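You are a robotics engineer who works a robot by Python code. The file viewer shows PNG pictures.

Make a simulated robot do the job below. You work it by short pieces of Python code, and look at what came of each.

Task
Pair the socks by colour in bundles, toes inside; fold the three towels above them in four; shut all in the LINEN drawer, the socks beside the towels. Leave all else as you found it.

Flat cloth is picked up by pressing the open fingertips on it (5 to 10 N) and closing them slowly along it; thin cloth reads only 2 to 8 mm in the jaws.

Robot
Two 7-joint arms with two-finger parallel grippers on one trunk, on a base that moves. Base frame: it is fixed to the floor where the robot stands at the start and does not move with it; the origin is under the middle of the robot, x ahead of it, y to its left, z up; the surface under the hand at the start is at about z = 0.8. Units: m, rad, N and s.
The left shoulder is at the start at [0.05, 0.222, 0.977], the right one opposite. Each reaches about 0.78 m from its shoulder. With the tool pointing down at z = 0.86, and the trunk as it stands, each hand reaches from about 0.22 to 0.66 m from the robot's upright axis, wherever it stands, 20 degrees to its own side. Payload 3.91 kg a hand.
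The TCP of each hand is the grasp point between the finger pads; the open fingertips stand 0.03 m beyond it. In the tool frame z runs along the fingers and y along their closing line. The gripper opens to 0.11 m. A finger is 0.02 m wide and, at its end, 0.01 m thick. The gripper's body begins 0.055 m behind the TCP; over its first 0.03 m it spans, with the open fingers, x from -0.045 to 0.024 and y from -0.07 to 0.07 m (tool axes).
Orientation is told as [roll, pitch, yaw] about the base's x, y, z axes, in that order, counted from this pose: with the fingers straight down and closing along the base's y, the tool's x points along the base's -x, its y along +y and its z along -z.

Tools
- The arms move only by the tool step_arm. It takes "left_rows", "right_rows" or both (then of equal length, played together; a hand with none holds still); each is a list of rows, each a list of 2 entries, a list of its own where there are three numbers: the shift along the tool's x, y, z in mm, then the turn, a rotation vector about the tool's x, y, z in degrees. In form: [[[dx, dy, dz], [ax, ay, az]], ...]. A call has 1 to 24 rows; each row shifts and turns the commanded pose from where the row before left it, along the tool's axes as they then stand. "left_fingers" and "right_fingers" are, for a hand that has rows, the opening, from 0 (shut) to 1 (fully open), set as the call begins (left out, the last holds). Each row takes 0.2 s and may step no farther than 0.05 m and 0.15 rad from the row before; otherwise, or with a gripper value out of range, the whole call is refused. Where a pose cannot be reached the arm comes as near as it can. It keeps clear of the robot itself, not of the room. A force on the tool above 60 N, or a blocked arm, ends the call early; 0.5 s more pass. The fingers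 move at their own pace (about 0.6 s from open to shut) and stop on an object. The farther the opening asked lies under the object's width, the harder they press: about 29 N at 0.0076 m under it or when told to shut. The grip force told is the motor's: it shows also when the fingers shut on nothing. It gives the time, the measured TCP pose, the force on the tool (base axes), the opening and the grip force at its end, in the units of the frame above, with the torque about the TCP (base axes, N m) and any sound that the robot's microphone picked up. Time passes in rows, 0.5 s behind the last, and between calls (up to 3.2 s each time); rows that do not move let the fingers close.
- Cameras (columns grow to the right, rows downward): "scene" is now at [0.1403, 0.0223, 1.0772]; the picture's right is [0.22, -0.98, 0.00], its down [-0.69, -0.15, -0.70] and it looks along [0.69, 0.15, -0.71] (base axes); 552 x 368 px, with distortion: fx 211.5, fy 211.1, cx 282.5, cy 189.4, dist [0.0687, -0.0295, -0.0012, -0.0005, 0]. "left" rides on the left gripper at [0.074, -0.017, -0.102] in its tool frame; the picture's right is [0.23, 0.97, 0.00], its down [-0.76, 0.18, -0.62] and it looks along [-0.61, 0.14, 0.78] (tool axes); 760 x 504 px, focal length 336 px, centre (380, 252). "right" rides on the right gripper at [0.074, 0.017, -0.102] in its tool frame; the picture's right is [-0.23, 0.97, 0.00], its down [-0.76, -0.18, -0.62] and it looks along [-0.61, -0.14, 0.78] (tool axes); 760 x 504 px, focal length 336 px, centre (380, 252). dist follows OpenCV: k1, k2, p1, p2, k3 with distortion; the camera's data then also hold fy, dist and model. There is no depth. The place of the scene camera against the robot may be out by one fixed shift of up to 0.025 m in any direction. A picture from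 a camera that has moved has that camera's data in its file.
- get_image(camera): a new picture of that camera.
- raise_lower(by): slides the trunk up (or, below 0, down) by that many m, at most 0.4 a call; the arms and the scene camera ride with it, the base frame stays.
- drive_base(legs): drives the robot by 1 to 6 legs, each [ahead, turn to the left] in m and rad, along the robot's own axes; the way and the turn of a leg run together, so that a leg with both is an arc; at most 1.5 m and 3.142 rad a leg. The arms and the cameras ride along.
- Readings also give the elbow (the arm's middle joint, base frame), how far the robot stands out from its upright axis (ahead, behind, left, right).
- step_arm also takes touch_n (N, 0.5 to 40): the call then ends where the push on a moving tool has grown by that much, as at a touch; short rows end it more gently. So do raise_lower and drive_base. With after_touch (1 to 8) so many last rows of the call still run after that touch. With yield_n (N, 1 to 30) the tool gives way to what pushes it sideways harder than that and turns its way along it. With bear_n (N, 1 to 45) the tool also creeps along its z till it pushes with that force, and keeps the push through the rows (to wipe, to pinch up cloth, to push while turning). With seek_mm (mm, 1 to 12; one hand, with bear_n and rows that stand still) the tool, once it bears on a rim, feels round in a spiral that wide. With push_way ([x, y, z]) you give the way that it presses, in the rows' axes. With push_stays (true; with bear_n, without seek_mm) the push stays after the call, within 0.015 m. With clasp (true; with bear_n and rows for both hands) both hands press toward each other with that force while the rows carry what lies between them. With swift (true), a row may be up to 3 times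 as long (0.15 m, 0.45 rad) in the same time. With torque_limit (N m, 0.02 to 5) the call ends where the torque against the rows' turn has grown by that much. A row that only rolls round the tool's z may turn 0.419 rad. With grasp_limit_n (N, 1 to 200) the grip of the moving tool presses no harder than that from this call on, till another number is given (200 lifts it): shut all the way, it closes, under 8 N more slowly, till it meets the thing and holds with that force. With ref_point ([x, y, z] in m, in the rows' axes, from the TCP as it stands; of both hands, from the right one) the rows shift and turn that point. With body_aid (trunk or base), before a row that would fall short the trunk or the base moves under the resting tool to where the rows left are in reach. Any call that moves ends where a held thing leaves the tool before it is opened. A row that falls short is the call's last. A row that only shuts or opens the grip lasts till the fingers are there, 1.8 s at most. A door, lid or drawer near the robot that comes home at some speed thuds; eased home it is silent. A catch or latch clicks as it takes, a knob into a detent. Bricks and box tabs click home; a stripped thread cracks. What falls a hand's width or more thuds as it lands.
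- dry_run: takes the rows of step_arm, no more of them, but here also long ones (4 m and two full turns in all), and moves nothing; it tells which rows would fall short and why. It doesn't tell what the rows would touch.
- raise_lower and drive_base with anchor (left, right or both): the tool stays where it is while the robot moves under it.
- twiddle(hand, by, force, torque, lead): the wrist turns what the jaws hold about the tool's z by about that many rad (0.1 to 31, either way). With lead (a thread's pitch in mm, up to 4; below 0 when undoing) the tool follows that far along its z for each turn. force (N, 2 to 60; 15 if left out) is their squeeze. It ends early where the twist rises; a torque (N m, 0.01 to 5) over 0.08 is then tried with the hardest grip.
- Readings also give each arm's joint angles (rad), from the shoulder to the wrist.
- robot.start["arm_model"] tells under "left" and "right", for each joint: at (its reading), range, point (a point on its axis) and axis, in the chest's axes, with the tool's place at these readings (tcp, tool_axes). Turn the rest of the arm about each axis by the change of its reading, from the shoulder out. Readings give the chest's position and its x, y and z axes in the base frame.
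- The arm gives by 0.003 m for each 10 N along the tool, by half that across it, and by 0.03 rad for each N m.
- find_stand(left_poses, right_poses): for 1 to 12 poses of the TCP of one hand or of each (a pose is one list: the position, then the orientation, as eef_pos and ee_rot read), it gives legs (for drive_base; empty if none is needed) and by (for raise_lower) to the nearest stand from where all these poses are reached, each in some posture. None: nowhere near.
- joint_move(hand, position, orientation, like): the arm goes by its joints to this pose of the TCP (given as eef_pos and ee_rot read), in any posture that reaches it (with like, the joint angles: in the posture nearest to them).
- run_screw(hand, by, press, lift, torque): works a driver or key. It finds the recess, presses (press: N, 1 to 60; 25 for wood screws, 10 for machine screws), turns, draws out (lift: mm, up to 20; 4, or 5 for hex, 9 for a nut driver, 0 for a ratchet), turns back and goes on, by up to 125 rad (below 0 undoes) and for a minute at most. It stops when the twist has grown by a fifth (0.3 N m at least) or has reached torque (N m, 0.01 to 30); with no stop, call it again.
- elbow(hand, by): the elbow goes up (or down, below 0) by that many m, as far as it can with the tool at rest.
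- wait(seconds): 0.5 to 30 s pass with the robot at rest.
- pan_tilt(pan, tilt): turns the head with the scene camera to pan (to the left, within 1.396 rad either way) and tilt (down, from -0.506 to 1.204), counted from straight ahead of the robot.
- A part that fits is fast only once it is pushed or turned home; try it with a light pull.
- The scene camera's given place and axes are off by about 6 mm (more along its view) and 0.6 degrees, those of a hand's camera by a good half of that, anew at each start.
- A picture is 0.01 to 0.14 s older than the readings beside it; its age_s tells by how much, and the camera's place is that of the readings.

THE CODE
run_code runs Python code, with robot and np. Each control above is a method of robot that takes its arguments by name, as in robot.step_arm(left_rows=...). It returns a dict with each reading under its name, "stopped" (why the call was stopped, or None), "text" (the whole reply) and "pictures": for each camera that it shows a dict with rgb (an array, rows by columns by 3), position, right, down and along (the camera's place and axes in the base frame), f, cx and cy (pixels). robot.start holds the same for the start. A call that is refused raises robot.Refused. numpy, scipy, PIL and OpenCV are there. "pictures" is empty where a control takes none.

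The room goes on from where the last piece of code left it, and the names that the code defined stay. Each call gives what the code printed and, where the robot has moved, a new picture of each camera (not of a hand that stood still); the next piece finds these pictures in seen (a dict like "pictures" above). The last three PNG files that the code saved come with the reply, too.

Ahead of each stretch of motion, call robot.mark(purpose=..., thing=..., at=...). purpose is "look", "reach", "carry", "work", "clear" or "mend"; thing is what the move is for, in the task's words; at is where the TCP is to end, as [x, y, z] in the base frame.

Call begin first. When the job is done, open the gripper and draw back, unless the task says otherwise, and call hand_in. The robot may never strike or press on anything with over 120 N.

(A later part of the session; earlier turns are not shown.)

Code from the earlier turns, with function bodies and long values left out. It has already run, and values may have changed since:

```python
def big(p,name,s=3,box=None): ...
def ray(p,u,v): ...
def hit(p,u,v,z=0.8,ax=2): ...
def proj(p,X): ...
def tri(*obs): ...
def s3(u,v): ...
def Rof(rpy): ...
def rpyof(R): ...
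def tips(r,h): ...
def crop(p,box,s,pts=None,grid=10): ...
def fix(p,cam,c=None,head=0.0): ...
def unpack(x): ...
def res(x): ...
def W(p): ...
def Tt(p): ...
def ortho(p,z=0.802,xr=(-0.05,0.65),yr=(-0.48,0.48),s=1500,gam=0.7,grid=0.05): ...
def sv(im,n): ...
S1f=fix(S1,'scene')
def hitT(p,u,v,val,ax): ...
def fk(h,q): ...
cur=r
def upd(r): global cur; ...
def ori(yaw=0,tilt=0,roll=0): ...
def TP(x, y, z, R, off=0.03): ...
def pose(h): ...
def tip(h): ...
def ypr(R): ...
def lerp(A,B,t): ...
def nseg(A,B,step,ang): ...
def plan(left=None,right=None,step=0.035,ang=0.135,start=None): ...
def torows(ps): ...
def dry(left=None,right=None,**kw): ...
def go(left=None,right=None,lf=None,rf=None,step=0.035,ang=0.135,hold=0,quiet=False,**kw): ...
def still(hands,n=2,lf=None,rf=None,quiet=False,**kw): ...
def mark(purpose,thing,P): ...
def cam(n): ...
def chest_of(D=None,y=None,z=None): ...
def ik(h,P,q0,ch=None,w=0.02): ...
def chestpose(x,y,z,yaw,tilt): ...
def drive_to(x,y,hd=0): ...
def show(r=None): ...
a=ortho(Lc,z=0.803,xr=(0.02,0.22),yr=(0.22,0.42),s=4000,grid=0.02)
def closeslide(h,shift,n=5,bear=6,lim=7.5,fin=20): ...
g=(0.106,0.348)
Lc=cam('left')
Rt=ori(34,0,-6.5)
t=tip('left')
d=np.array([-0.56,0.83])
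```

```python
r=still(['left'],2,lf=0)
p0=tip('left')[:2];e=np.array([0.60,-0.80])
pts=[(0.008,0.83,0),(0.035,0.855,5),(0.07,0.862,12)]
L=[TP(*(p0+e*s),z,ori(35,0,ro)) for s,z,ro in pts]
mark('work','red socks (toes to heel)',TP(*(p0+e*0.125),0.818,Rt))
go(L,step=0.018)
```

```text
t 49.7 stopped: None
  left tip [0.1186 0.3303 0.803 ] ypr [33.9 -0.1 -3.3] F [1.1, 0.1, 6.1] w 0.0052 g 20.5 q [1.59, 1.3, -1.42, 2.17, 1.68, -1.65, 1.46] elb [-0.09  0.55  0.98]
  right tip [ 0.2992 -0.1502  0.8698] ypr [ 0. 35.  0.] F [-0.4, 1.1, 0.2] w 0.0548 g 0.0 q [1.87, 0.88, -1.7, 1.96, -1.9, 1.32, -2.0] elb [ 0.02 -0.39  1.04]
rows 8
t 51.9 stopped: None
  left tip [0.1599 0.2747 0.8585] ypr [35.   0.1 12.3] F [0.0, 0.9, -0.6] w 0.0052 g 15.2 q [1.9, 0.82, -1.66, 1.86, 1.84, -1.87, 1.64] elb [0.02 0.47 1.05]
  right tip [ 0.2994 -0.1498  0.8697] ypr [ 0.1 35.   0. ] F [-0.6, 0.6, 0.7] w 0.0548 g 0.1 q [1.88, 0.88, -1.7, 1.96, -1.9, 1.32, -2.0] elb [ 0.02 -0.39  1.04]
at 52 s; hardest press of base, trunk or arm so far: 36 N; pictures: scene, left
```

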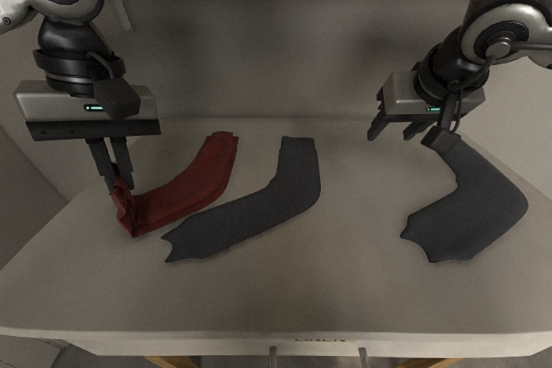

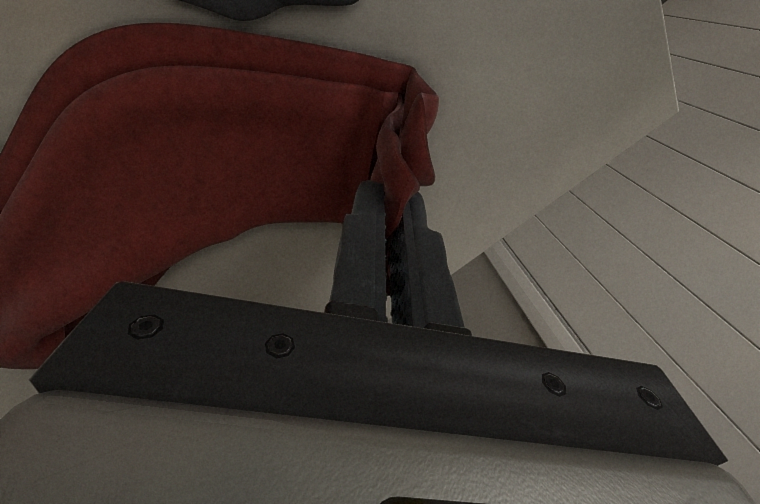

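```python
pts=[(0.102,0.85,17),(0.122,0.832,20),(0.13,0.818,22)]
L=[TP(*(p0+e*s),z,ori(35,0,ro)) for s,z,ro in pts]
dry(L)
go(L,step=0.016)
sv(cam('left')['rgb'],'a.png')
Pend=TP(*(p0+e*0.14),0.875,ori(35,0,10))
mark('clear','red socks',Pend)
still(['left'],2,lf=0.25,quiet=True,grasp_limit_n=200)
go([TP(*(p0+e*0.145),0.84,ori(35,0,20)),Pend],step=0.02)
S=cam('scene');sv(ortho(S,z=0.81,xr=(0.05,0.5),yr=(0.05,0.42),s=2000),'b.png')
```

```text
DRY every row is in reach
rows 7
t 53.6 stopped: None
  left tip [0.1963 0.2265 0.8173] ypr [35.  -0.1 21.6] F [-0.4, 1.1, 0.8] w 0.0052 g 14.4 q [1.89, 0.5, -1.86, 1.58, 1.87, -1.81, 1.62] elb [0.07 0.39 1.06]
  right tip [ 0.2994 -0.1498  0.8698] ypr [ 0.1 35.   0. ] F [0.5, 1.6, -0.3] w 0.0548 g 0.1 q [1.88, 0.88, -1.7, 1.96, -1.9, 1.32, -2.0] elb [ 0.02 -0.39  1.04]
rows 4
t 55.7 stopped: None
  left tip [0.2028 0.2174 0.8754] ypr [35.   0.5 10.1] F [0.2, 0.9, -1.1] w 0.0274 g 0.0 q [2.03, 0.59, -1.82, 1.64, 1.94, -1.74, 1.6] elb [0.05 0.42 1.09]
  right tip [ 0.2995 -0.15    0.8696] ypr [ 0. 35.  0.] F [0.0, 0.7, -1.1] w 0.0548 g 0.0 q [1.88, 0.88, -1.7, 1.96, -1.9, 1.32, -2.0] elb [ 0.02 -0.39  1.04]
at 56 s; hardest press of base, trunk or arm so far: 36 N; pictures: scene, left, a.png, b.png
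```

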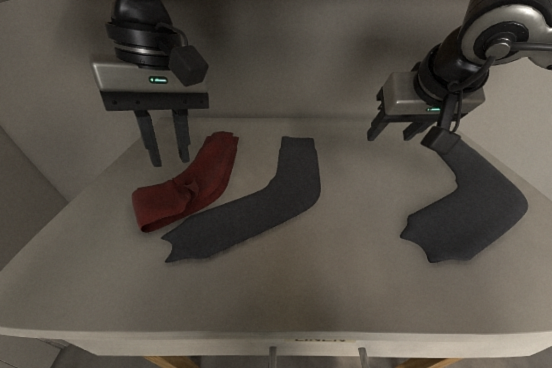

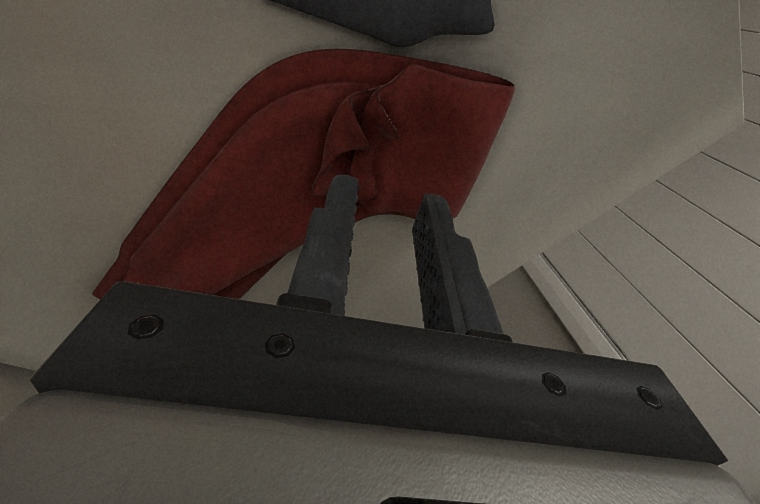

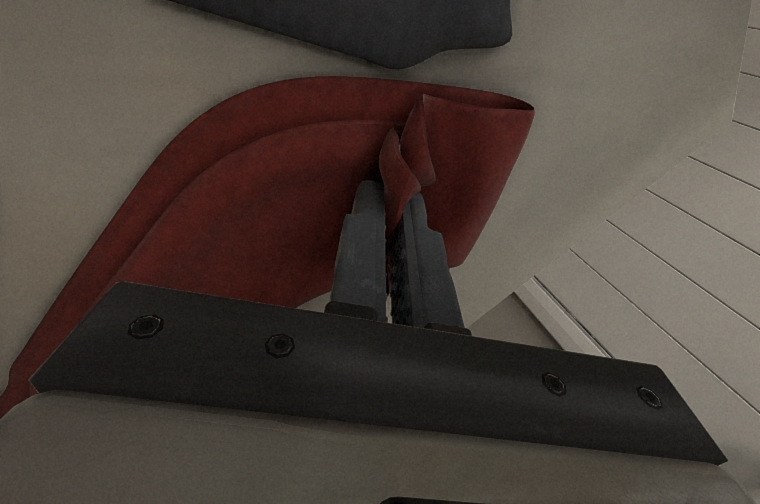

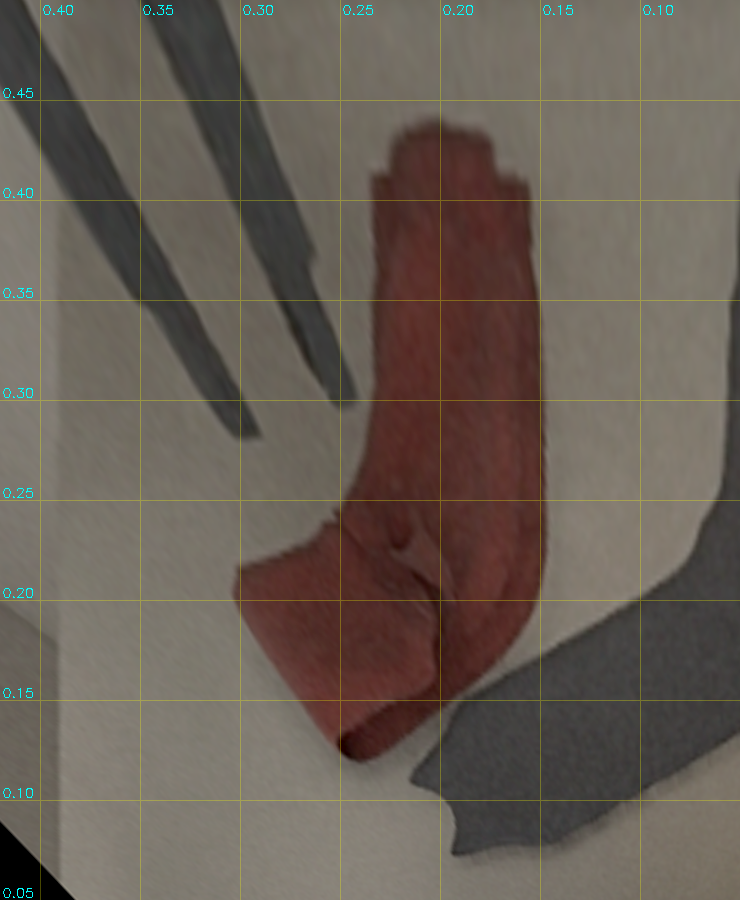

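```python
mark('look','shelf above the socks',pose('left'))
upd(robot.pan_tilt(pan=0,tilt=0.56))
S5=cam('scene');sv(crop(S5,(0,0,552,130),3,None,20),'a.png')
Lc=cam('left');sv(ortho(Lc,z=0.812,xr=(0.1,0.32),yr=(0.12,0.34),s=3500,grid=0.02),'b.png')
print(Tt(S5['position']))
```

```text
[-0.0609  0.0423  1.0787]
at 57 s; hardest press of base, trunk or arm so far: 36 N; pictures: scene, a.png, b.png
```

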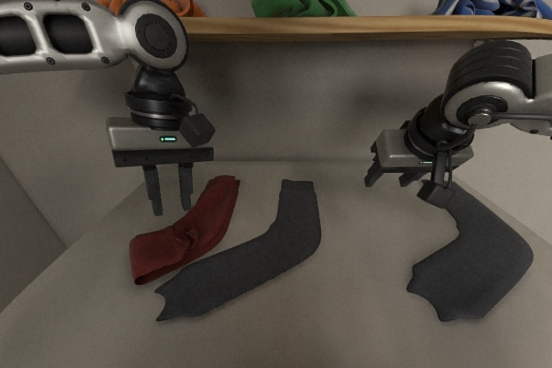

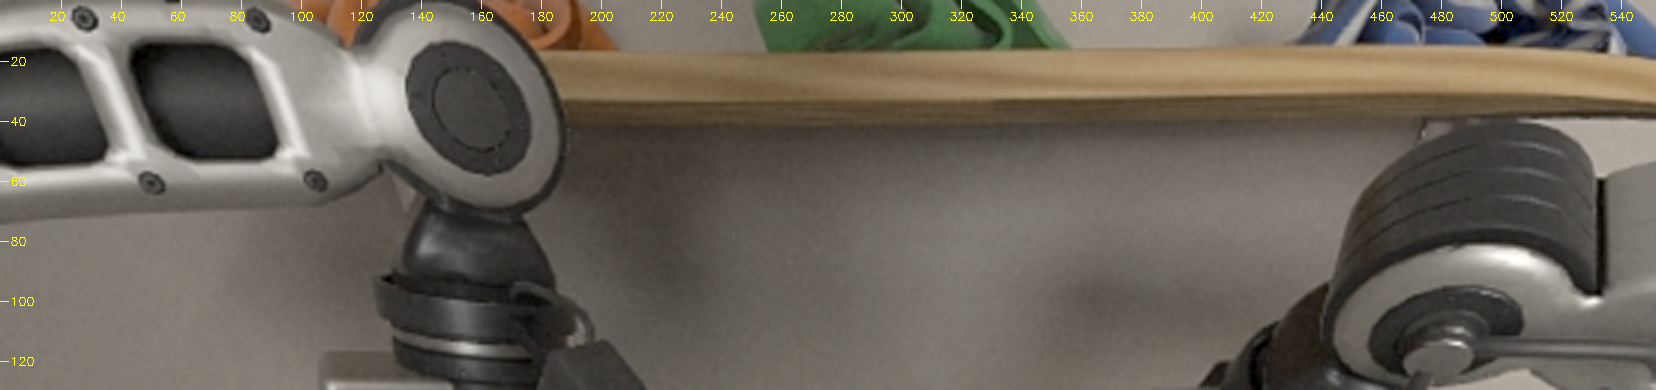

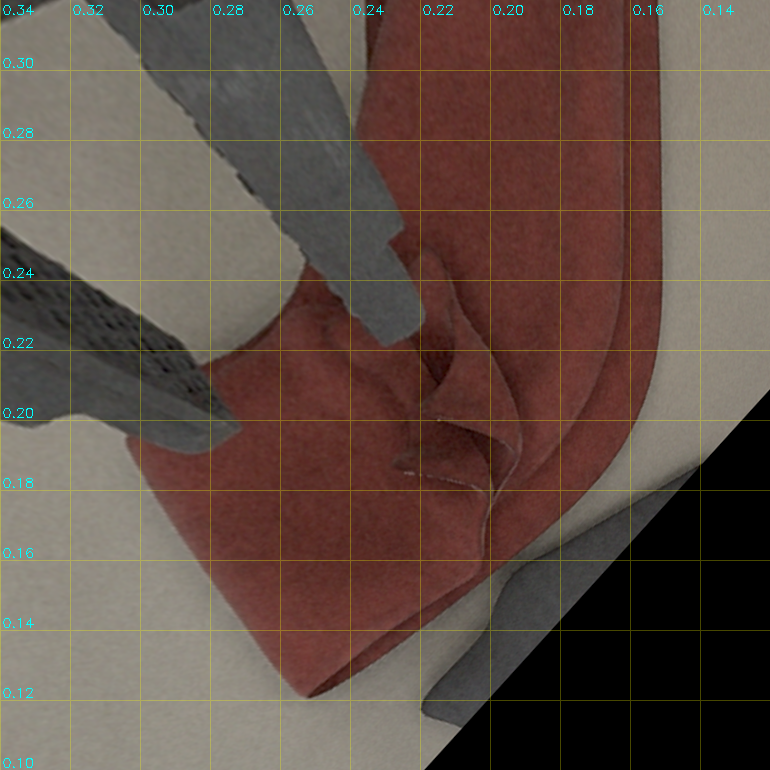

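```python
for x in(0.26,0.28,0.3,0.32,0.34,0.36):
    a,b=hitT(S5,300,16.3,x,0)[2],hitT(S5,300,32.3,x,0)[2];c_,d_=hitT(S1f,280,185.2,x,0)[2],hitT(S1f,280,191.0,x,0)[2]
    print(x,np.round([a,b,a-b,c_,d_,c_-d_],4))
print('back',hitT(S5,300,40.5,0.555,0))
print('green left',tri((S5,252,6),(S1f,251.5,178)),Tt(tri((S5,252,6),(S1f,251.5,178))[0]))
print('blue left',Tt(tri((S5,433,13),(S1f,339,183))[0]))
```

```text
0.26 [1.1132 1.0987 0.0145 1.1223 1.1062 0.0161]
0.28 [1.1153 1.0999 0.0154 1.1216 1.1049 0.0167]
0.3 [1.1175 1.1012 0.0163 1.1209 1.1036 0.0173]
0.32 [1.1196 1.1024 0.0172 1.1201 1.1023 0.0178]
0.34 [1.1217 1.1037 0.0181 1.1194 1.101  0.0184]
0.36 [1.1239 1.1049 0.019  1.1187 1.0997 0.019 ]
back [0.555  0.0068 1.102 ]
green left (array([0.9221, 0.1999, 1.142 ]), [array([-0.1, -0.2]), array([0., 0.])]) [0.4045 0.0965 1.142 ]
blue left [ 0.4065 -0.2043  1.1277]
at 57 s; hardest press of base, trunk or arm so far: 36 N; pictures: none, as the robot has not moved
```

```python
def shelfgap(P):
    p,R=P;g=1
    pts=[((0,0,-0.19),0.048),((0,0,-0.135),0.04),((0.074,0,-0.102),0.035)]+[((x,y,z),0.002) for x in(-.045,.024) for y in(-.07,.07) for z in(-.055,-.11)]+[((x,y,0.03),0.0) for x in (-.01,.01) for y in(-.03,.03)]
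    for o,r_ in pts:
        q=Tt(p+R@np.array(o));dx=max(0.32-q[0],0);dz=max(1.102-q[2],q[2]-1.121,0)
        g=min(g,np.hypot(dx,dz)-r_,0.555-q[0]-r_)
    return g
def chk(left=None,right=None):
    pl=plan(left,right,0.02,0.1)
    print('shelf gap',{h:round(min(shelfgap(P) for P in ps),3) for h,ps in pl.items()},end=' ')
    return dry(left,right)
d=np.array([-0.575,0.818]);end=np.array([0.158,0.278])
g=end-0.011*d;Rt=ori(35,0,-8)
L=[TP(g[0]+0.005,g[1]-0.005,0.85,Rt),TP(*g,0.81,Rt)]
chk(L)
mark('reach','red socks (folded foot)',L[-1])
go(L,lf=0.36,step=[0.03,0.015],quiet=True)
still(['left'],6,bear_n=7)
```

```text
shelf gap {'left': np.float64(0.049)} DRY every row is in reach
t 60.1 stopped: None
  left tip [0.165  0.269  0.8052] ypr [35.2 -0.1 -8.1] F [0.5, 2.2, 6.0] w 0.0392 g 0.0 q [1.94, 1.07, -1.85, 2.06, 1.75, -1.39, 1.57] elb [-0.03  0.52  1.03]
  right tip [ 0.2993 -0.1499  0.8698] ypr [ 0. 35.  0.] F [0.1, 0.4, -1.7] w 0.0548 g 0.1 q [1.88, 0.88, -1.7, 1.96, -1.9, 1.32, -2.0] elb [ 0.02 -0.39  1.04]
at 60 s; hardest press of base, trunk or arm so far: 36 N; pictures: scene, left
```

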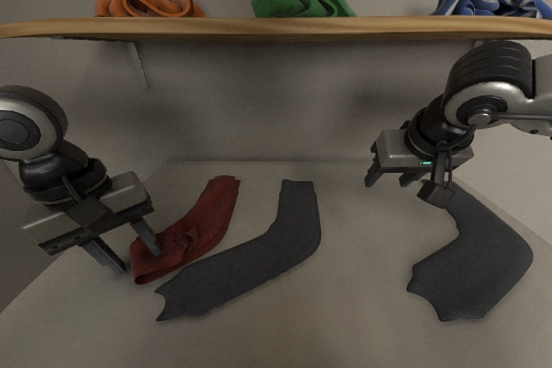

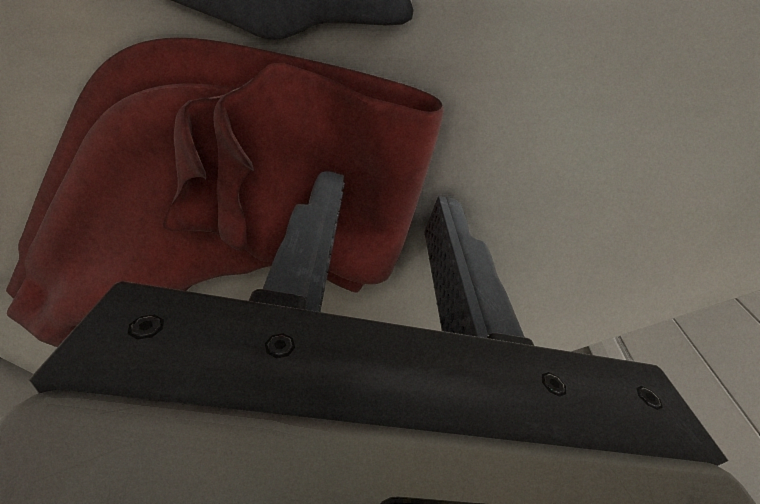

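```python
t=tip('left')
go([TP(t[0]-0.012*d[0],t[1]-0.012*d[1],t[2]-0.0015,ori(35,0,-5))],lf=0,step=0.003,hold=5,grasp_limit_n=15)
sv(cam('left')['rgb'],'a.png')
t=tip('left')
L=[TP(t[0]+0.008,t[1]-0.008,0.83,ori(40,0,-5)),TP(0.198,0.232,0.855,ori(55,0,0))]
chk(L)
mark('work','red socks (foot over the heel)',TP(0.26,0.2,0.825,ori(85,0,5)))
go(L,step=0.016)
```

```text
rows 10
t 62.4 stopped: None
  left tip [0.1729 0.2581 0.8064] ypr [34.8  0.3 -5.4] F [1.9, 0.7, 7.5] w 0.0067 g 17.4 q [1.94, 0.99, -1.84, 2.01, 1.76, -1.42, 1.59] elb [-0.02  0.5   1.04]
  right tip [ 0.2991 -0.1501  0.8698] ypr [ 0. 35.  0.] F [0.4, 0.8, -2.1] w 0.0548 g 0.1 q [1.88, 0.88, -1.7, 1.96, -1.9, 1.32, -2.0] elb [ 0.02 -0.39  1.04]
shelf gap {'left': np.float64(0.077)} DRY every row is in reach
rows 5
t 64.1 stopped: None
  left tip [0.1976 0.2323 0.8509] ypr [54.8 -0.   0.2] F [-1.0, 0.9, -1.2] w 0.0067 g 16.4 q [2.0, 0.78, -1.81, 1.81, 1.88, -1.57, 1.94] elb [0.02 0.46 1.07]
  right tip [ 0.2993 -0.1497  0.8699] ypr [ 0.1 35.   0. ] F [0.0, 0.6, -1.9] w 0.0548 g 0.1 q [1.88, 0.88, -1.7, 1.96, -1.9, 1.32, -2.0] elb [ 0.02 -0.39  1.04]
at 64 s; hardest press of base, trunk or arm so far: 36 N; pictures: scene, left, a.png
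```

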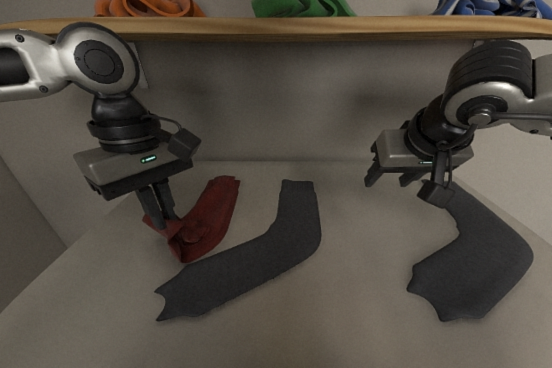

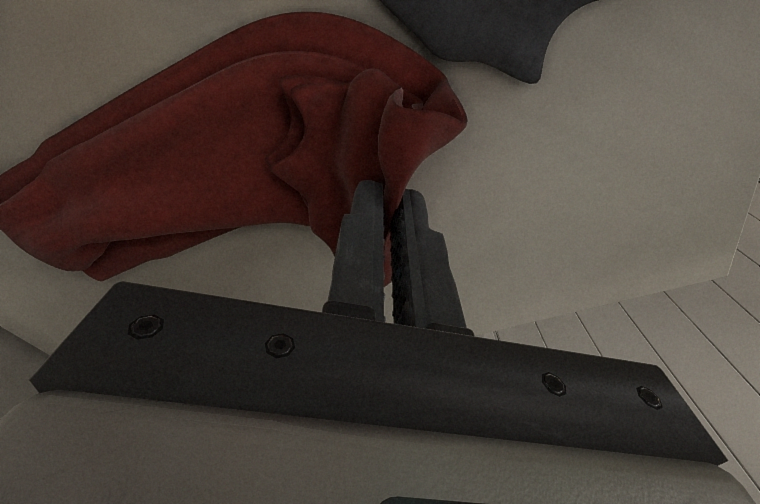

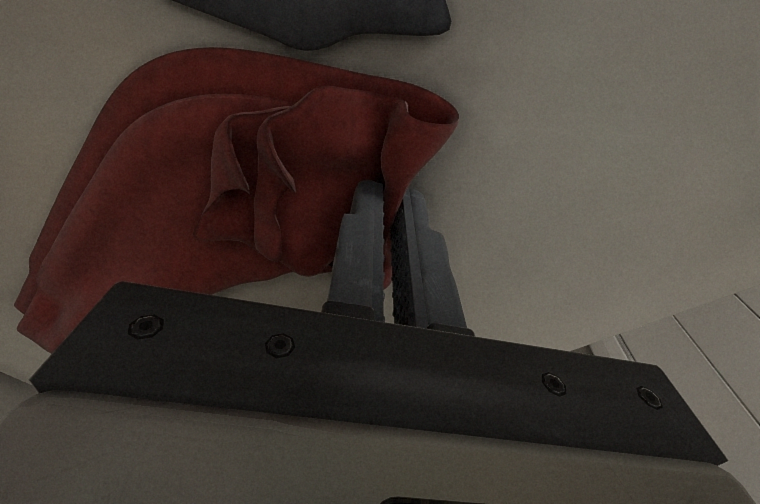

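```python
L=[TP(0.235,0.211,0.858,ori(70,0,0)),TP(0.265,0.202,0.845,ori(82,0,0)),TP(0.278,0.2,0.825,ori(86,0,3))]
chk(L)
go(L,step=0.016)
S=cam('scene');big(S,'a.png',6,(110,150,280,300))
```

```text
shelf gap {'left': np.float64(0.016)} DRY every row is in reach
rows 8
t 66.9 stopped: None
  left tip [0.2781 0.1996 0.8246] ypr [86.1  0.2  3.4] F [-0.3, 1.7, 0.5] w 0.0063 g 16.1 q [1.9, 0.49, -1.87, 1.34, 1.92, -1.55, 2.29] elb [0.08 0.39 1.06]
  right tip [ 0.2995 -0.15    0.8696] ypr [ 0. 35.  0.] F [0.1, -0.2, -1.4] w 0.0548 g 0.1 q [1.88, 0.88, -1.7, 1.96, -1.9, 1.32, -2.0] elb [ 0.02 -0.39  1.04]
at 67 s; hardest press of base, trunk or arm so far: 36 N; pictures: scene, left, a.png
```

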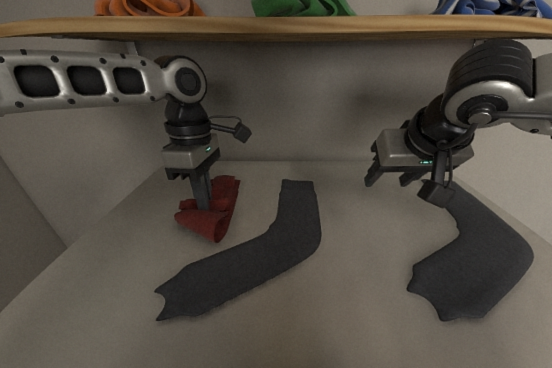

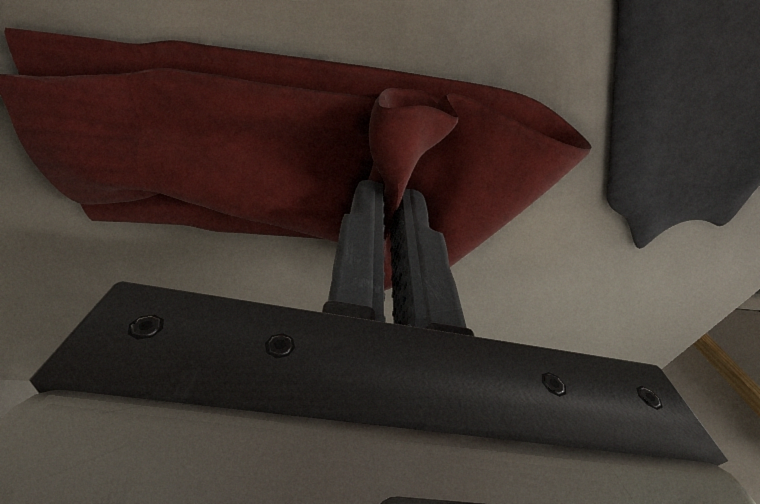

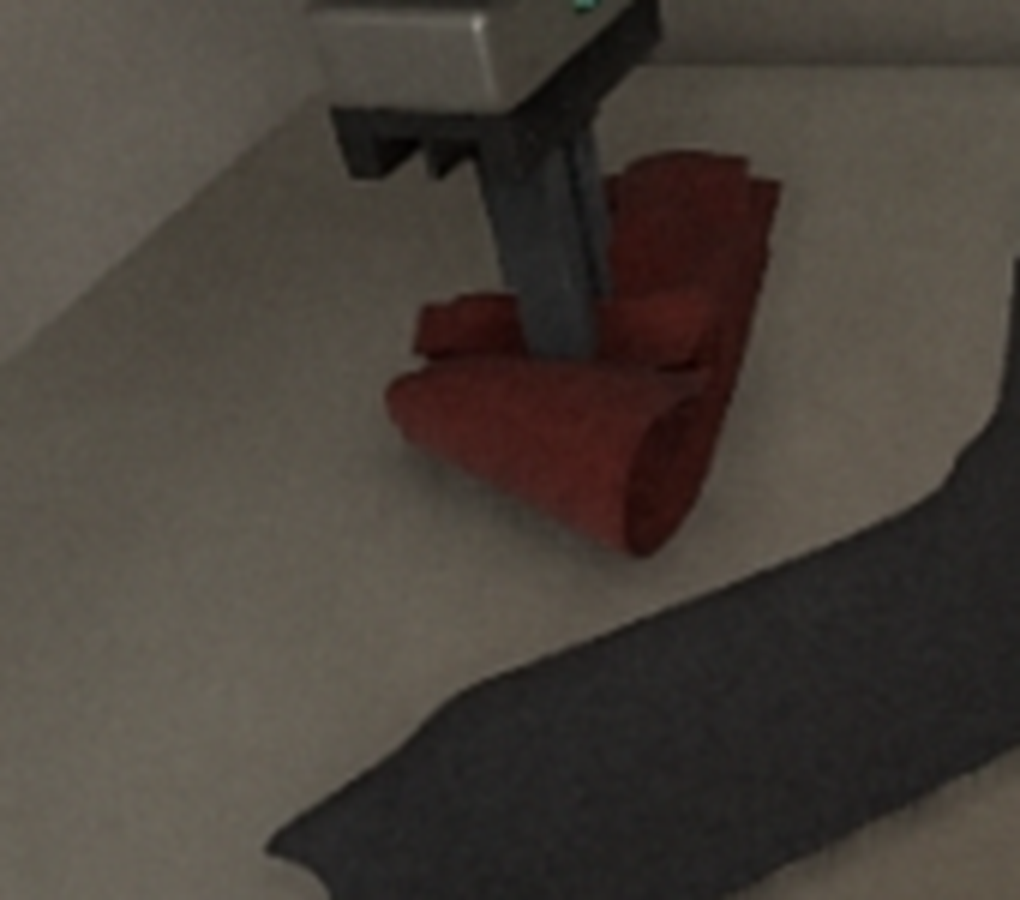

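```python
mark('clear','red socks',TP(0.33,0.21,0.865,ori(115,-38,0)))
go([TP(0.281,0.194,0.821,ori(86,0,3))],step=0.005,quiet=True)
still(['left'],2,lf=0.22,quiet=True,grasp_limit_n=200)
L=[TP(0.283,0.196,0.845,ori(88,-5,-3)),TP(0.29,0.205,0.868,ori(98,-22,-6)),TP(0.35,0.21,0.86,ori(115,-38,0))]
chk(L+[TP(0.412,0.205,0.808,ori(115,-35,4))])
print(ik('left',TP(0.412,0.205,0.808,ori(115,-35,4)),cur['left_joint angles'])[:2])
go(L,step=0.025)
S=cam('scene');big(S,'a.png',6,(110,150,280,300))
Lc=cam('left');sv(ortho(Lc,z=0.804,xr=(0.18,0.48),yr=(0.1,0.32),s=3000,grid=0.02),'b.png')
```

```text
shelf gap {'left': np.float64(0.013)} DRY every row is in reach
(array([ 1.6188,  0.4712, -1.648 ,  0.7574,  2.1718, -1.2386,  2.1669]), np.float64(5.354313998974978e-05))
rows 8
t 75.4 stopped: None
  left tip [0.3499 0.2104 0.8599] ypr [115.1 -38.1   0.1] F [1.7, 2.2, 1.0] w 0.0244 g 0.1 q [1.77, 0.79, -1.71, 1.34, 2.12, -1.07, 2.45] elb [0.04 0.46 1.02]
  right tip [ 0.2993 -0.1497  0.8697] ypr [ 0.1 35.   0. ] F [0.2, 0.1, -0.2] w 0.0548 g 0.0 q [1.88, 0.88, -1.7, 1.96, -1.9, 1.32, -2.0] elb [ 0.02 -0.39  1.04]
at 75 s; hardest press of base, trunk or arm so far: 36 N; pictures: scene, left, a.png, b.png
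```

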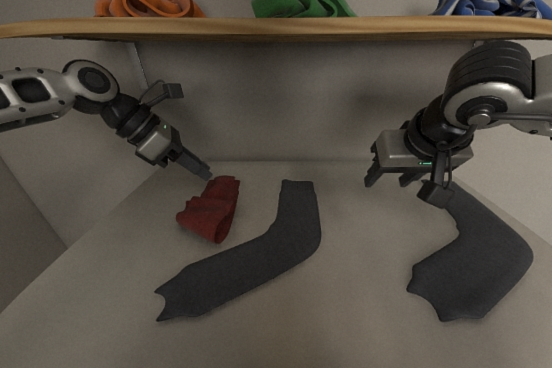

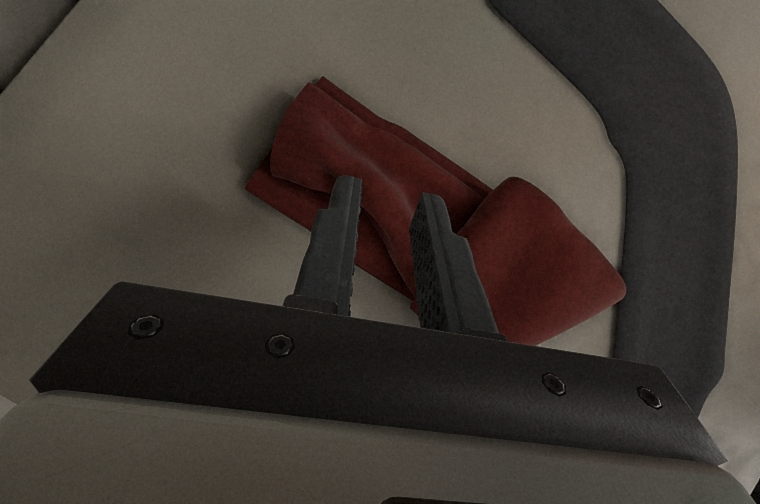

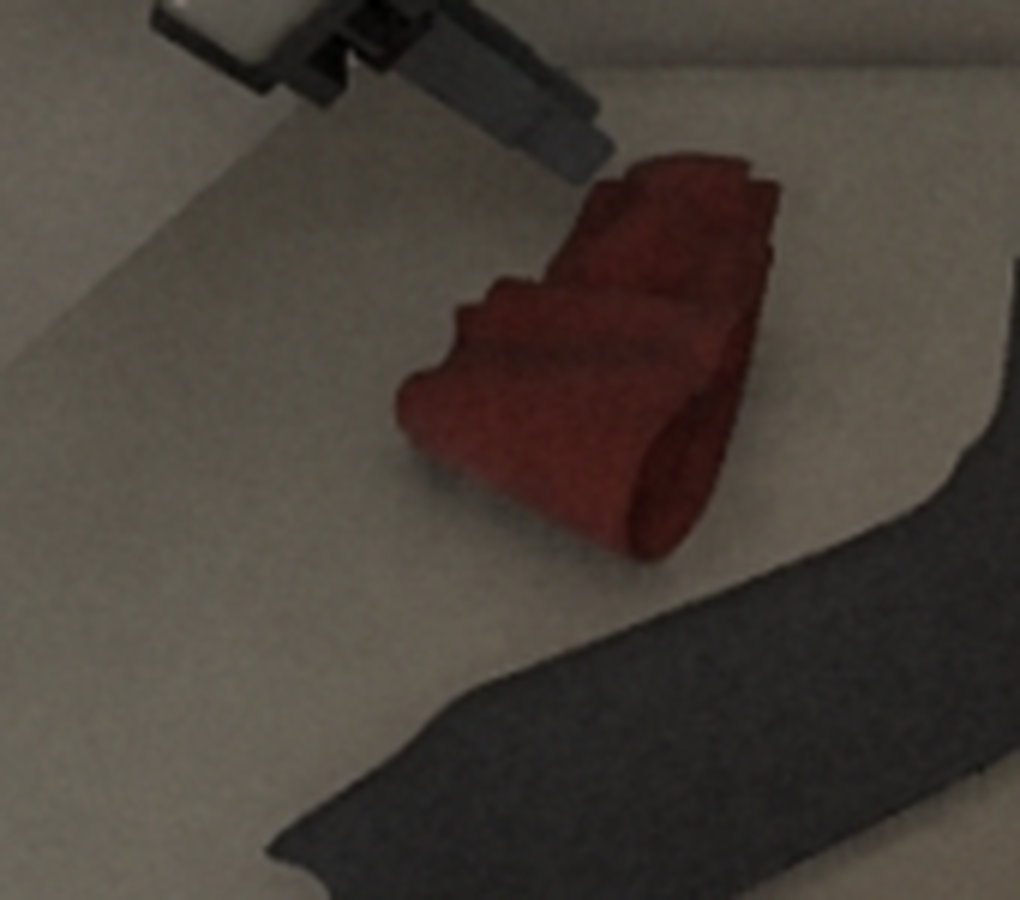

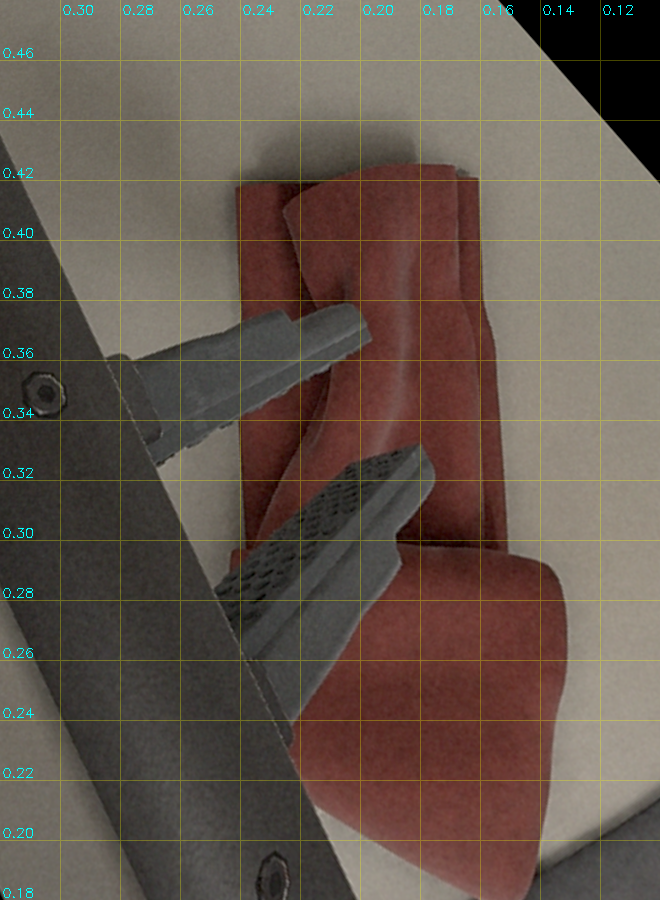

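```python
Rt=ori(112,-35,7)
L=[TP(0.405,0.198,0.838,Rt),TP(0.409,0.196,0.813,Rt)]
chk(L)
mark('reach','red socks (cuffs)',L[-1])
go(L,lf=0.42,step=[0.03,0.013],quiet=True)
still(['left'],6,bear_n=7)
```

```text
shelf gap {'left': np.float64(0.025)} DRY every row is in reach
t 78.4 stopped: None
  left tip [0.4095 0.1923 0.8074] ypr [111.8 -34.9   6.8] F [-0.1, 2.5, 2.7] w 0.0466 g 0.1 q [1.6, 0.37, -1.63, 0.58, 2.21, -1.36, 2.05] elb [0.1  0.36 0.99]
  right tip [ 0.2993 -0.1497  0.8699] ypr [ 0. 35.  0.] F [-0.4, 1.4, 0.0] w 0.0548 g 0.1 q [1.88, 0.88, -1.7, 1.96, -1.9, 1.32, -2.0] elb [ 0.02 -0.39  1.04]
at 78 s; hardest press of base, trunk or arm so far: 36 N; pictures: scene, left
```

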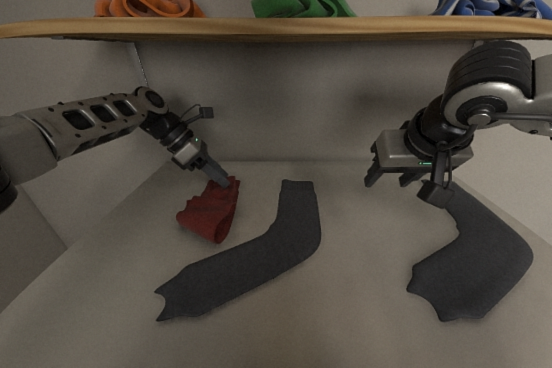

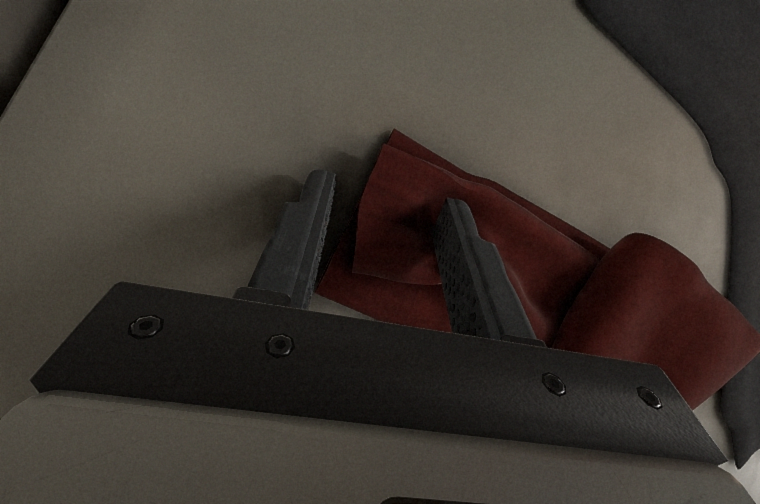

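```python
t=tip('left')
go([TP(t[0]-0.003,t[1]-0.001,t[2]-0.002,ori(112,-35,6)),TP(t[0]-0.014,t[1]-0.003,t[2]-0.0025,ori(112,-35,3))],lf=0,step=0.003,hold=6,grasp_limit_n=15)
sv(cam('left')['rgb'],'a.png')
t=tip('left')
L=[TP(0.383,t[1]+0.002,0.835,ori(112,-35,2)),TP(0.35,t[1]+0.004,0.865,ori(112,-38,-3)),TP(0.31,t[1]+0.005,0.875,ori(112,-38,-10))]
chk(L)
mark('work','red socks (cuffs over the roll)',TP(0.25,0.197,0.84,Rt))
go(L,step=0.018)
```

```text
rows 13
t 81.1 stopped: None
  left tip [0.3954 0.1881 0.8079] ypr [112.2 -35.2   3. ] F [1.5, 1.5, 6.4] w 0.0048 g 16.3 q [1.62, 0.52, -1.66, 0.91, 2.15, -1.19, 2.22] elb [0.08 0.4  0.99]
  right tip [ 0.2991 -0.1498  0.8701] ypr [ 0. 35.  0.] F [-0.7, 0.9, -0.2] w 0.0548 g 0.1 q [1.88, 0.88, -1.7, 1.96, -1.9, 1.32, -2.0] elb [ 0.02 -0.39  1.04]
shelf gap {'left': np.float64(0.023)} DRY every row is in reach
rows 8
t 83.2 stopped: None
  left tip [0.3103 0.194  0.8731] ypr [111.8 -37.9  -9.8] F [2.7, 1.3, 2.1] w 0.0044 g 15.7 q [1.86, 0.91, -1.74, 1.7, 1.87, -0.94, 2.74] elb [0.01 0.49 1.03]
  right tip [ 0.2995 -0.1498  0.8698] ypr [ 0. 35.  0.] F [0.2, 0.9, -0.5] w 0.0548 g 0.1 q [1.88, 0.88, -1.7, 1.96, -1.9, 1.32, -2.0] elb [ 0.02 -0.39  1.04]
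at 83 s; hardest press of base, trunk or arm so far: 36 N; pictures: scene, left, a.png
```

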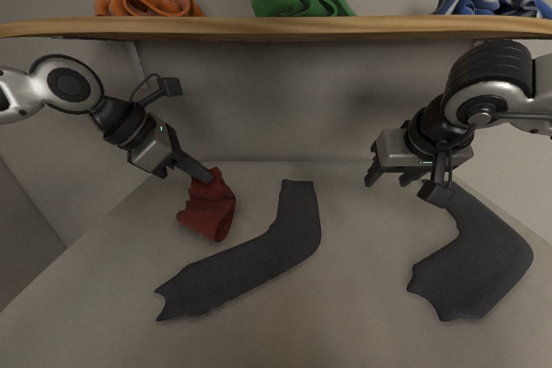

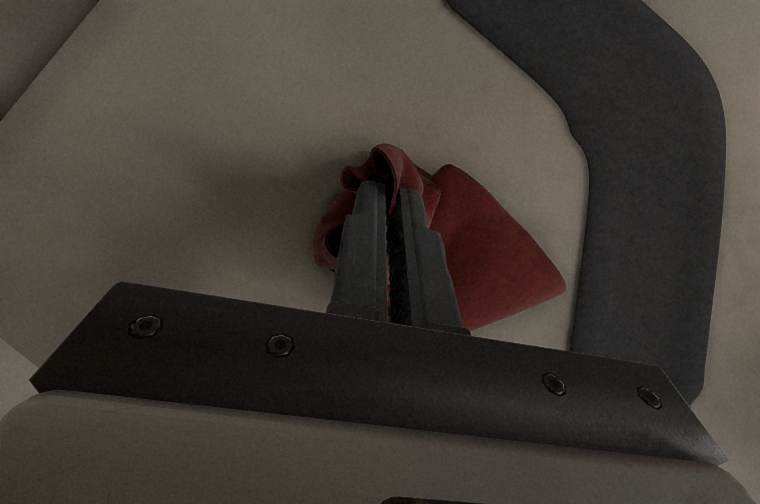

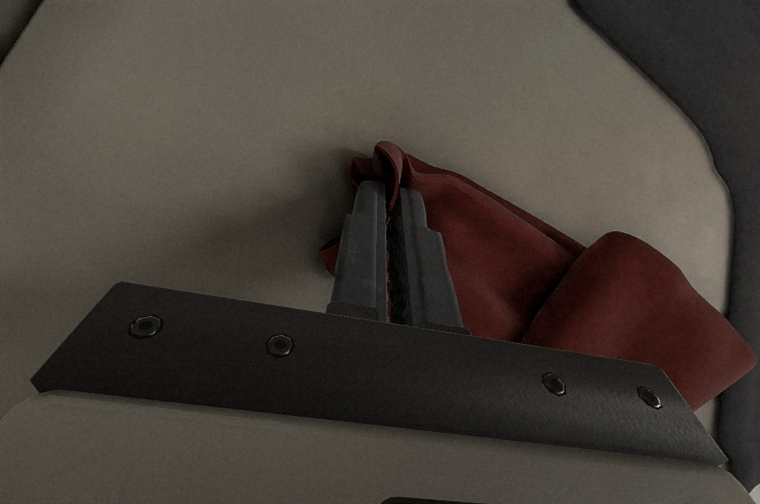

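```python
L=[TP(0.275,0.195,0.866,ori(106,-35,-14)),TP(0.25,0.196,0.848,ori(100,-32,-20)),TP(0.24,0.196,0.83,ori(98,-30,-22))]
chk(L)
go(L,step=0.016)
S=cam('scene');big(S,'a.png',6,(110,150,280,300))
```

```text
shelf gap {'left': np.float64(0.055)} DRY every row is in reach
rows 7
t 85.0 stopped: None
  left tip [0.2403 0.1955 0.83  ] ypr [ 97.7 -30.1 -22.3] F [3.8, 1.0, 3.6] w 0.0048 g 15.2 q [1.9, 1.06, -1.85, 2.09, 1.52, -0.88, 2.88] elb [-0.03  0.52  1.02]
  right tip [ 0.2994 -0.1498  0.8699] ypr [ 0. 35.  0.] F [-0.4, 0.6, -0.8] w 0.0548 g 0.1 q [1.88, 0.88, -1.7, 1.96, -1.9, 1.32, -2.0] elb [ 0.02 -0.39  1.04]
at 85 s; hardest press of base, trunk or arm so far: 36 N; pictures: scene, left, a.png
```

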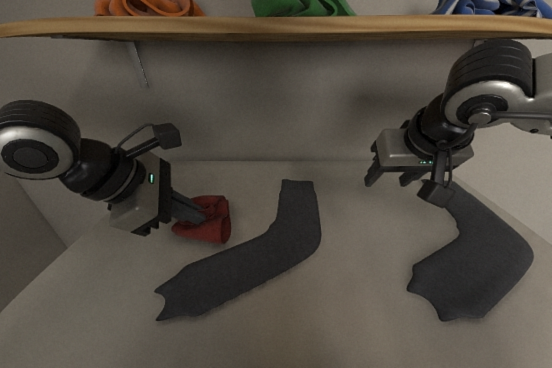

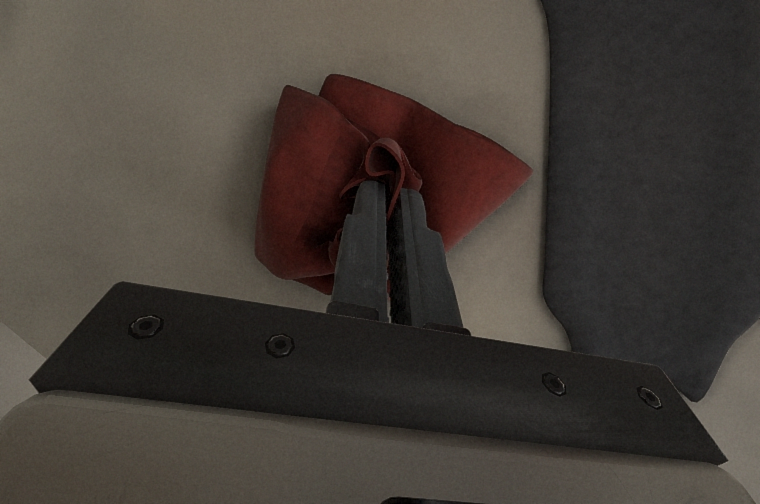

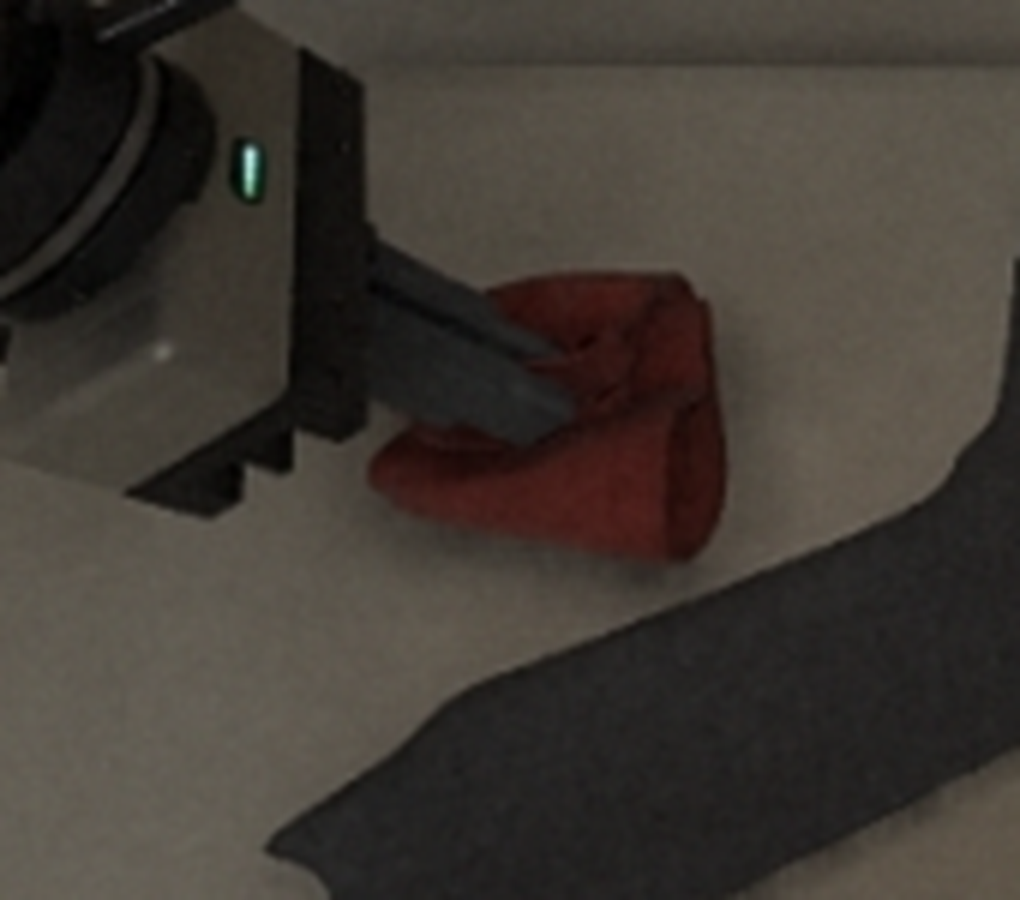

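```python
Pe=TP(0.17,0.16,0.90,ori(60,-18,-8))
mark('clear','red socks',Pe)
still(['left'],2,lf=0.2,quiet=True,grasp_limit_n=200)
L=[TP(0.222,0.205,0.85,ori(96,-30,-22)),TP(0.20,0.20,0.885,ori(85,-26,-16)),Pe]
go(L,step=0.025)
S=cam('scene');big(S,'a.png',6,(110,150,280,300));sv(ortho(S,xr=(0,0.5),yr=(-0.42,0.3),s=1800),'b.png')
for tl in(0,-15,-25):
    print(tl);dry([TP(0.112,-0.155,0.85,ori(30,tl,-3)),TP(0.112,-0.155,0.803,ori(30,tl,-3))],[TP(0.36,-0.339,0.845,ori(0,35)),TP(0.38,-0.339,0.81,ori(0,35))])
```

```text
rows 8
t 88.1 stopped: None
  left tip [0.1704 0.1597 0.8995] ypr [ 60.1 -18.1  -7.6] F [0.1, 3.1, 0.4] w 0.0218 g 0.0 q [2.0, 0.81, -1.68, 1.84, 2.12, -1.42, 2.1] elb [0.02 0.47 1.07]
  right tip [ 0.2994 -0.1495  0.8699] ypr [ 0.1 35.   0. ] F [-0.9, 1.0, -1.6] w 0.0548 g 0.0 q [1.88, 0.88, -1.7, 1.96, -1.9, 1.32, -2.0] elb [ 0.02 -0.39  1.04]
0
DRY every row is in reach
-15
DRY every row is in reach
-25
DRY every row is in reach
at 88 s; hardest press of base, trunk or arm so far: 36 N; pictures: scene, left, a.png, b.png
```

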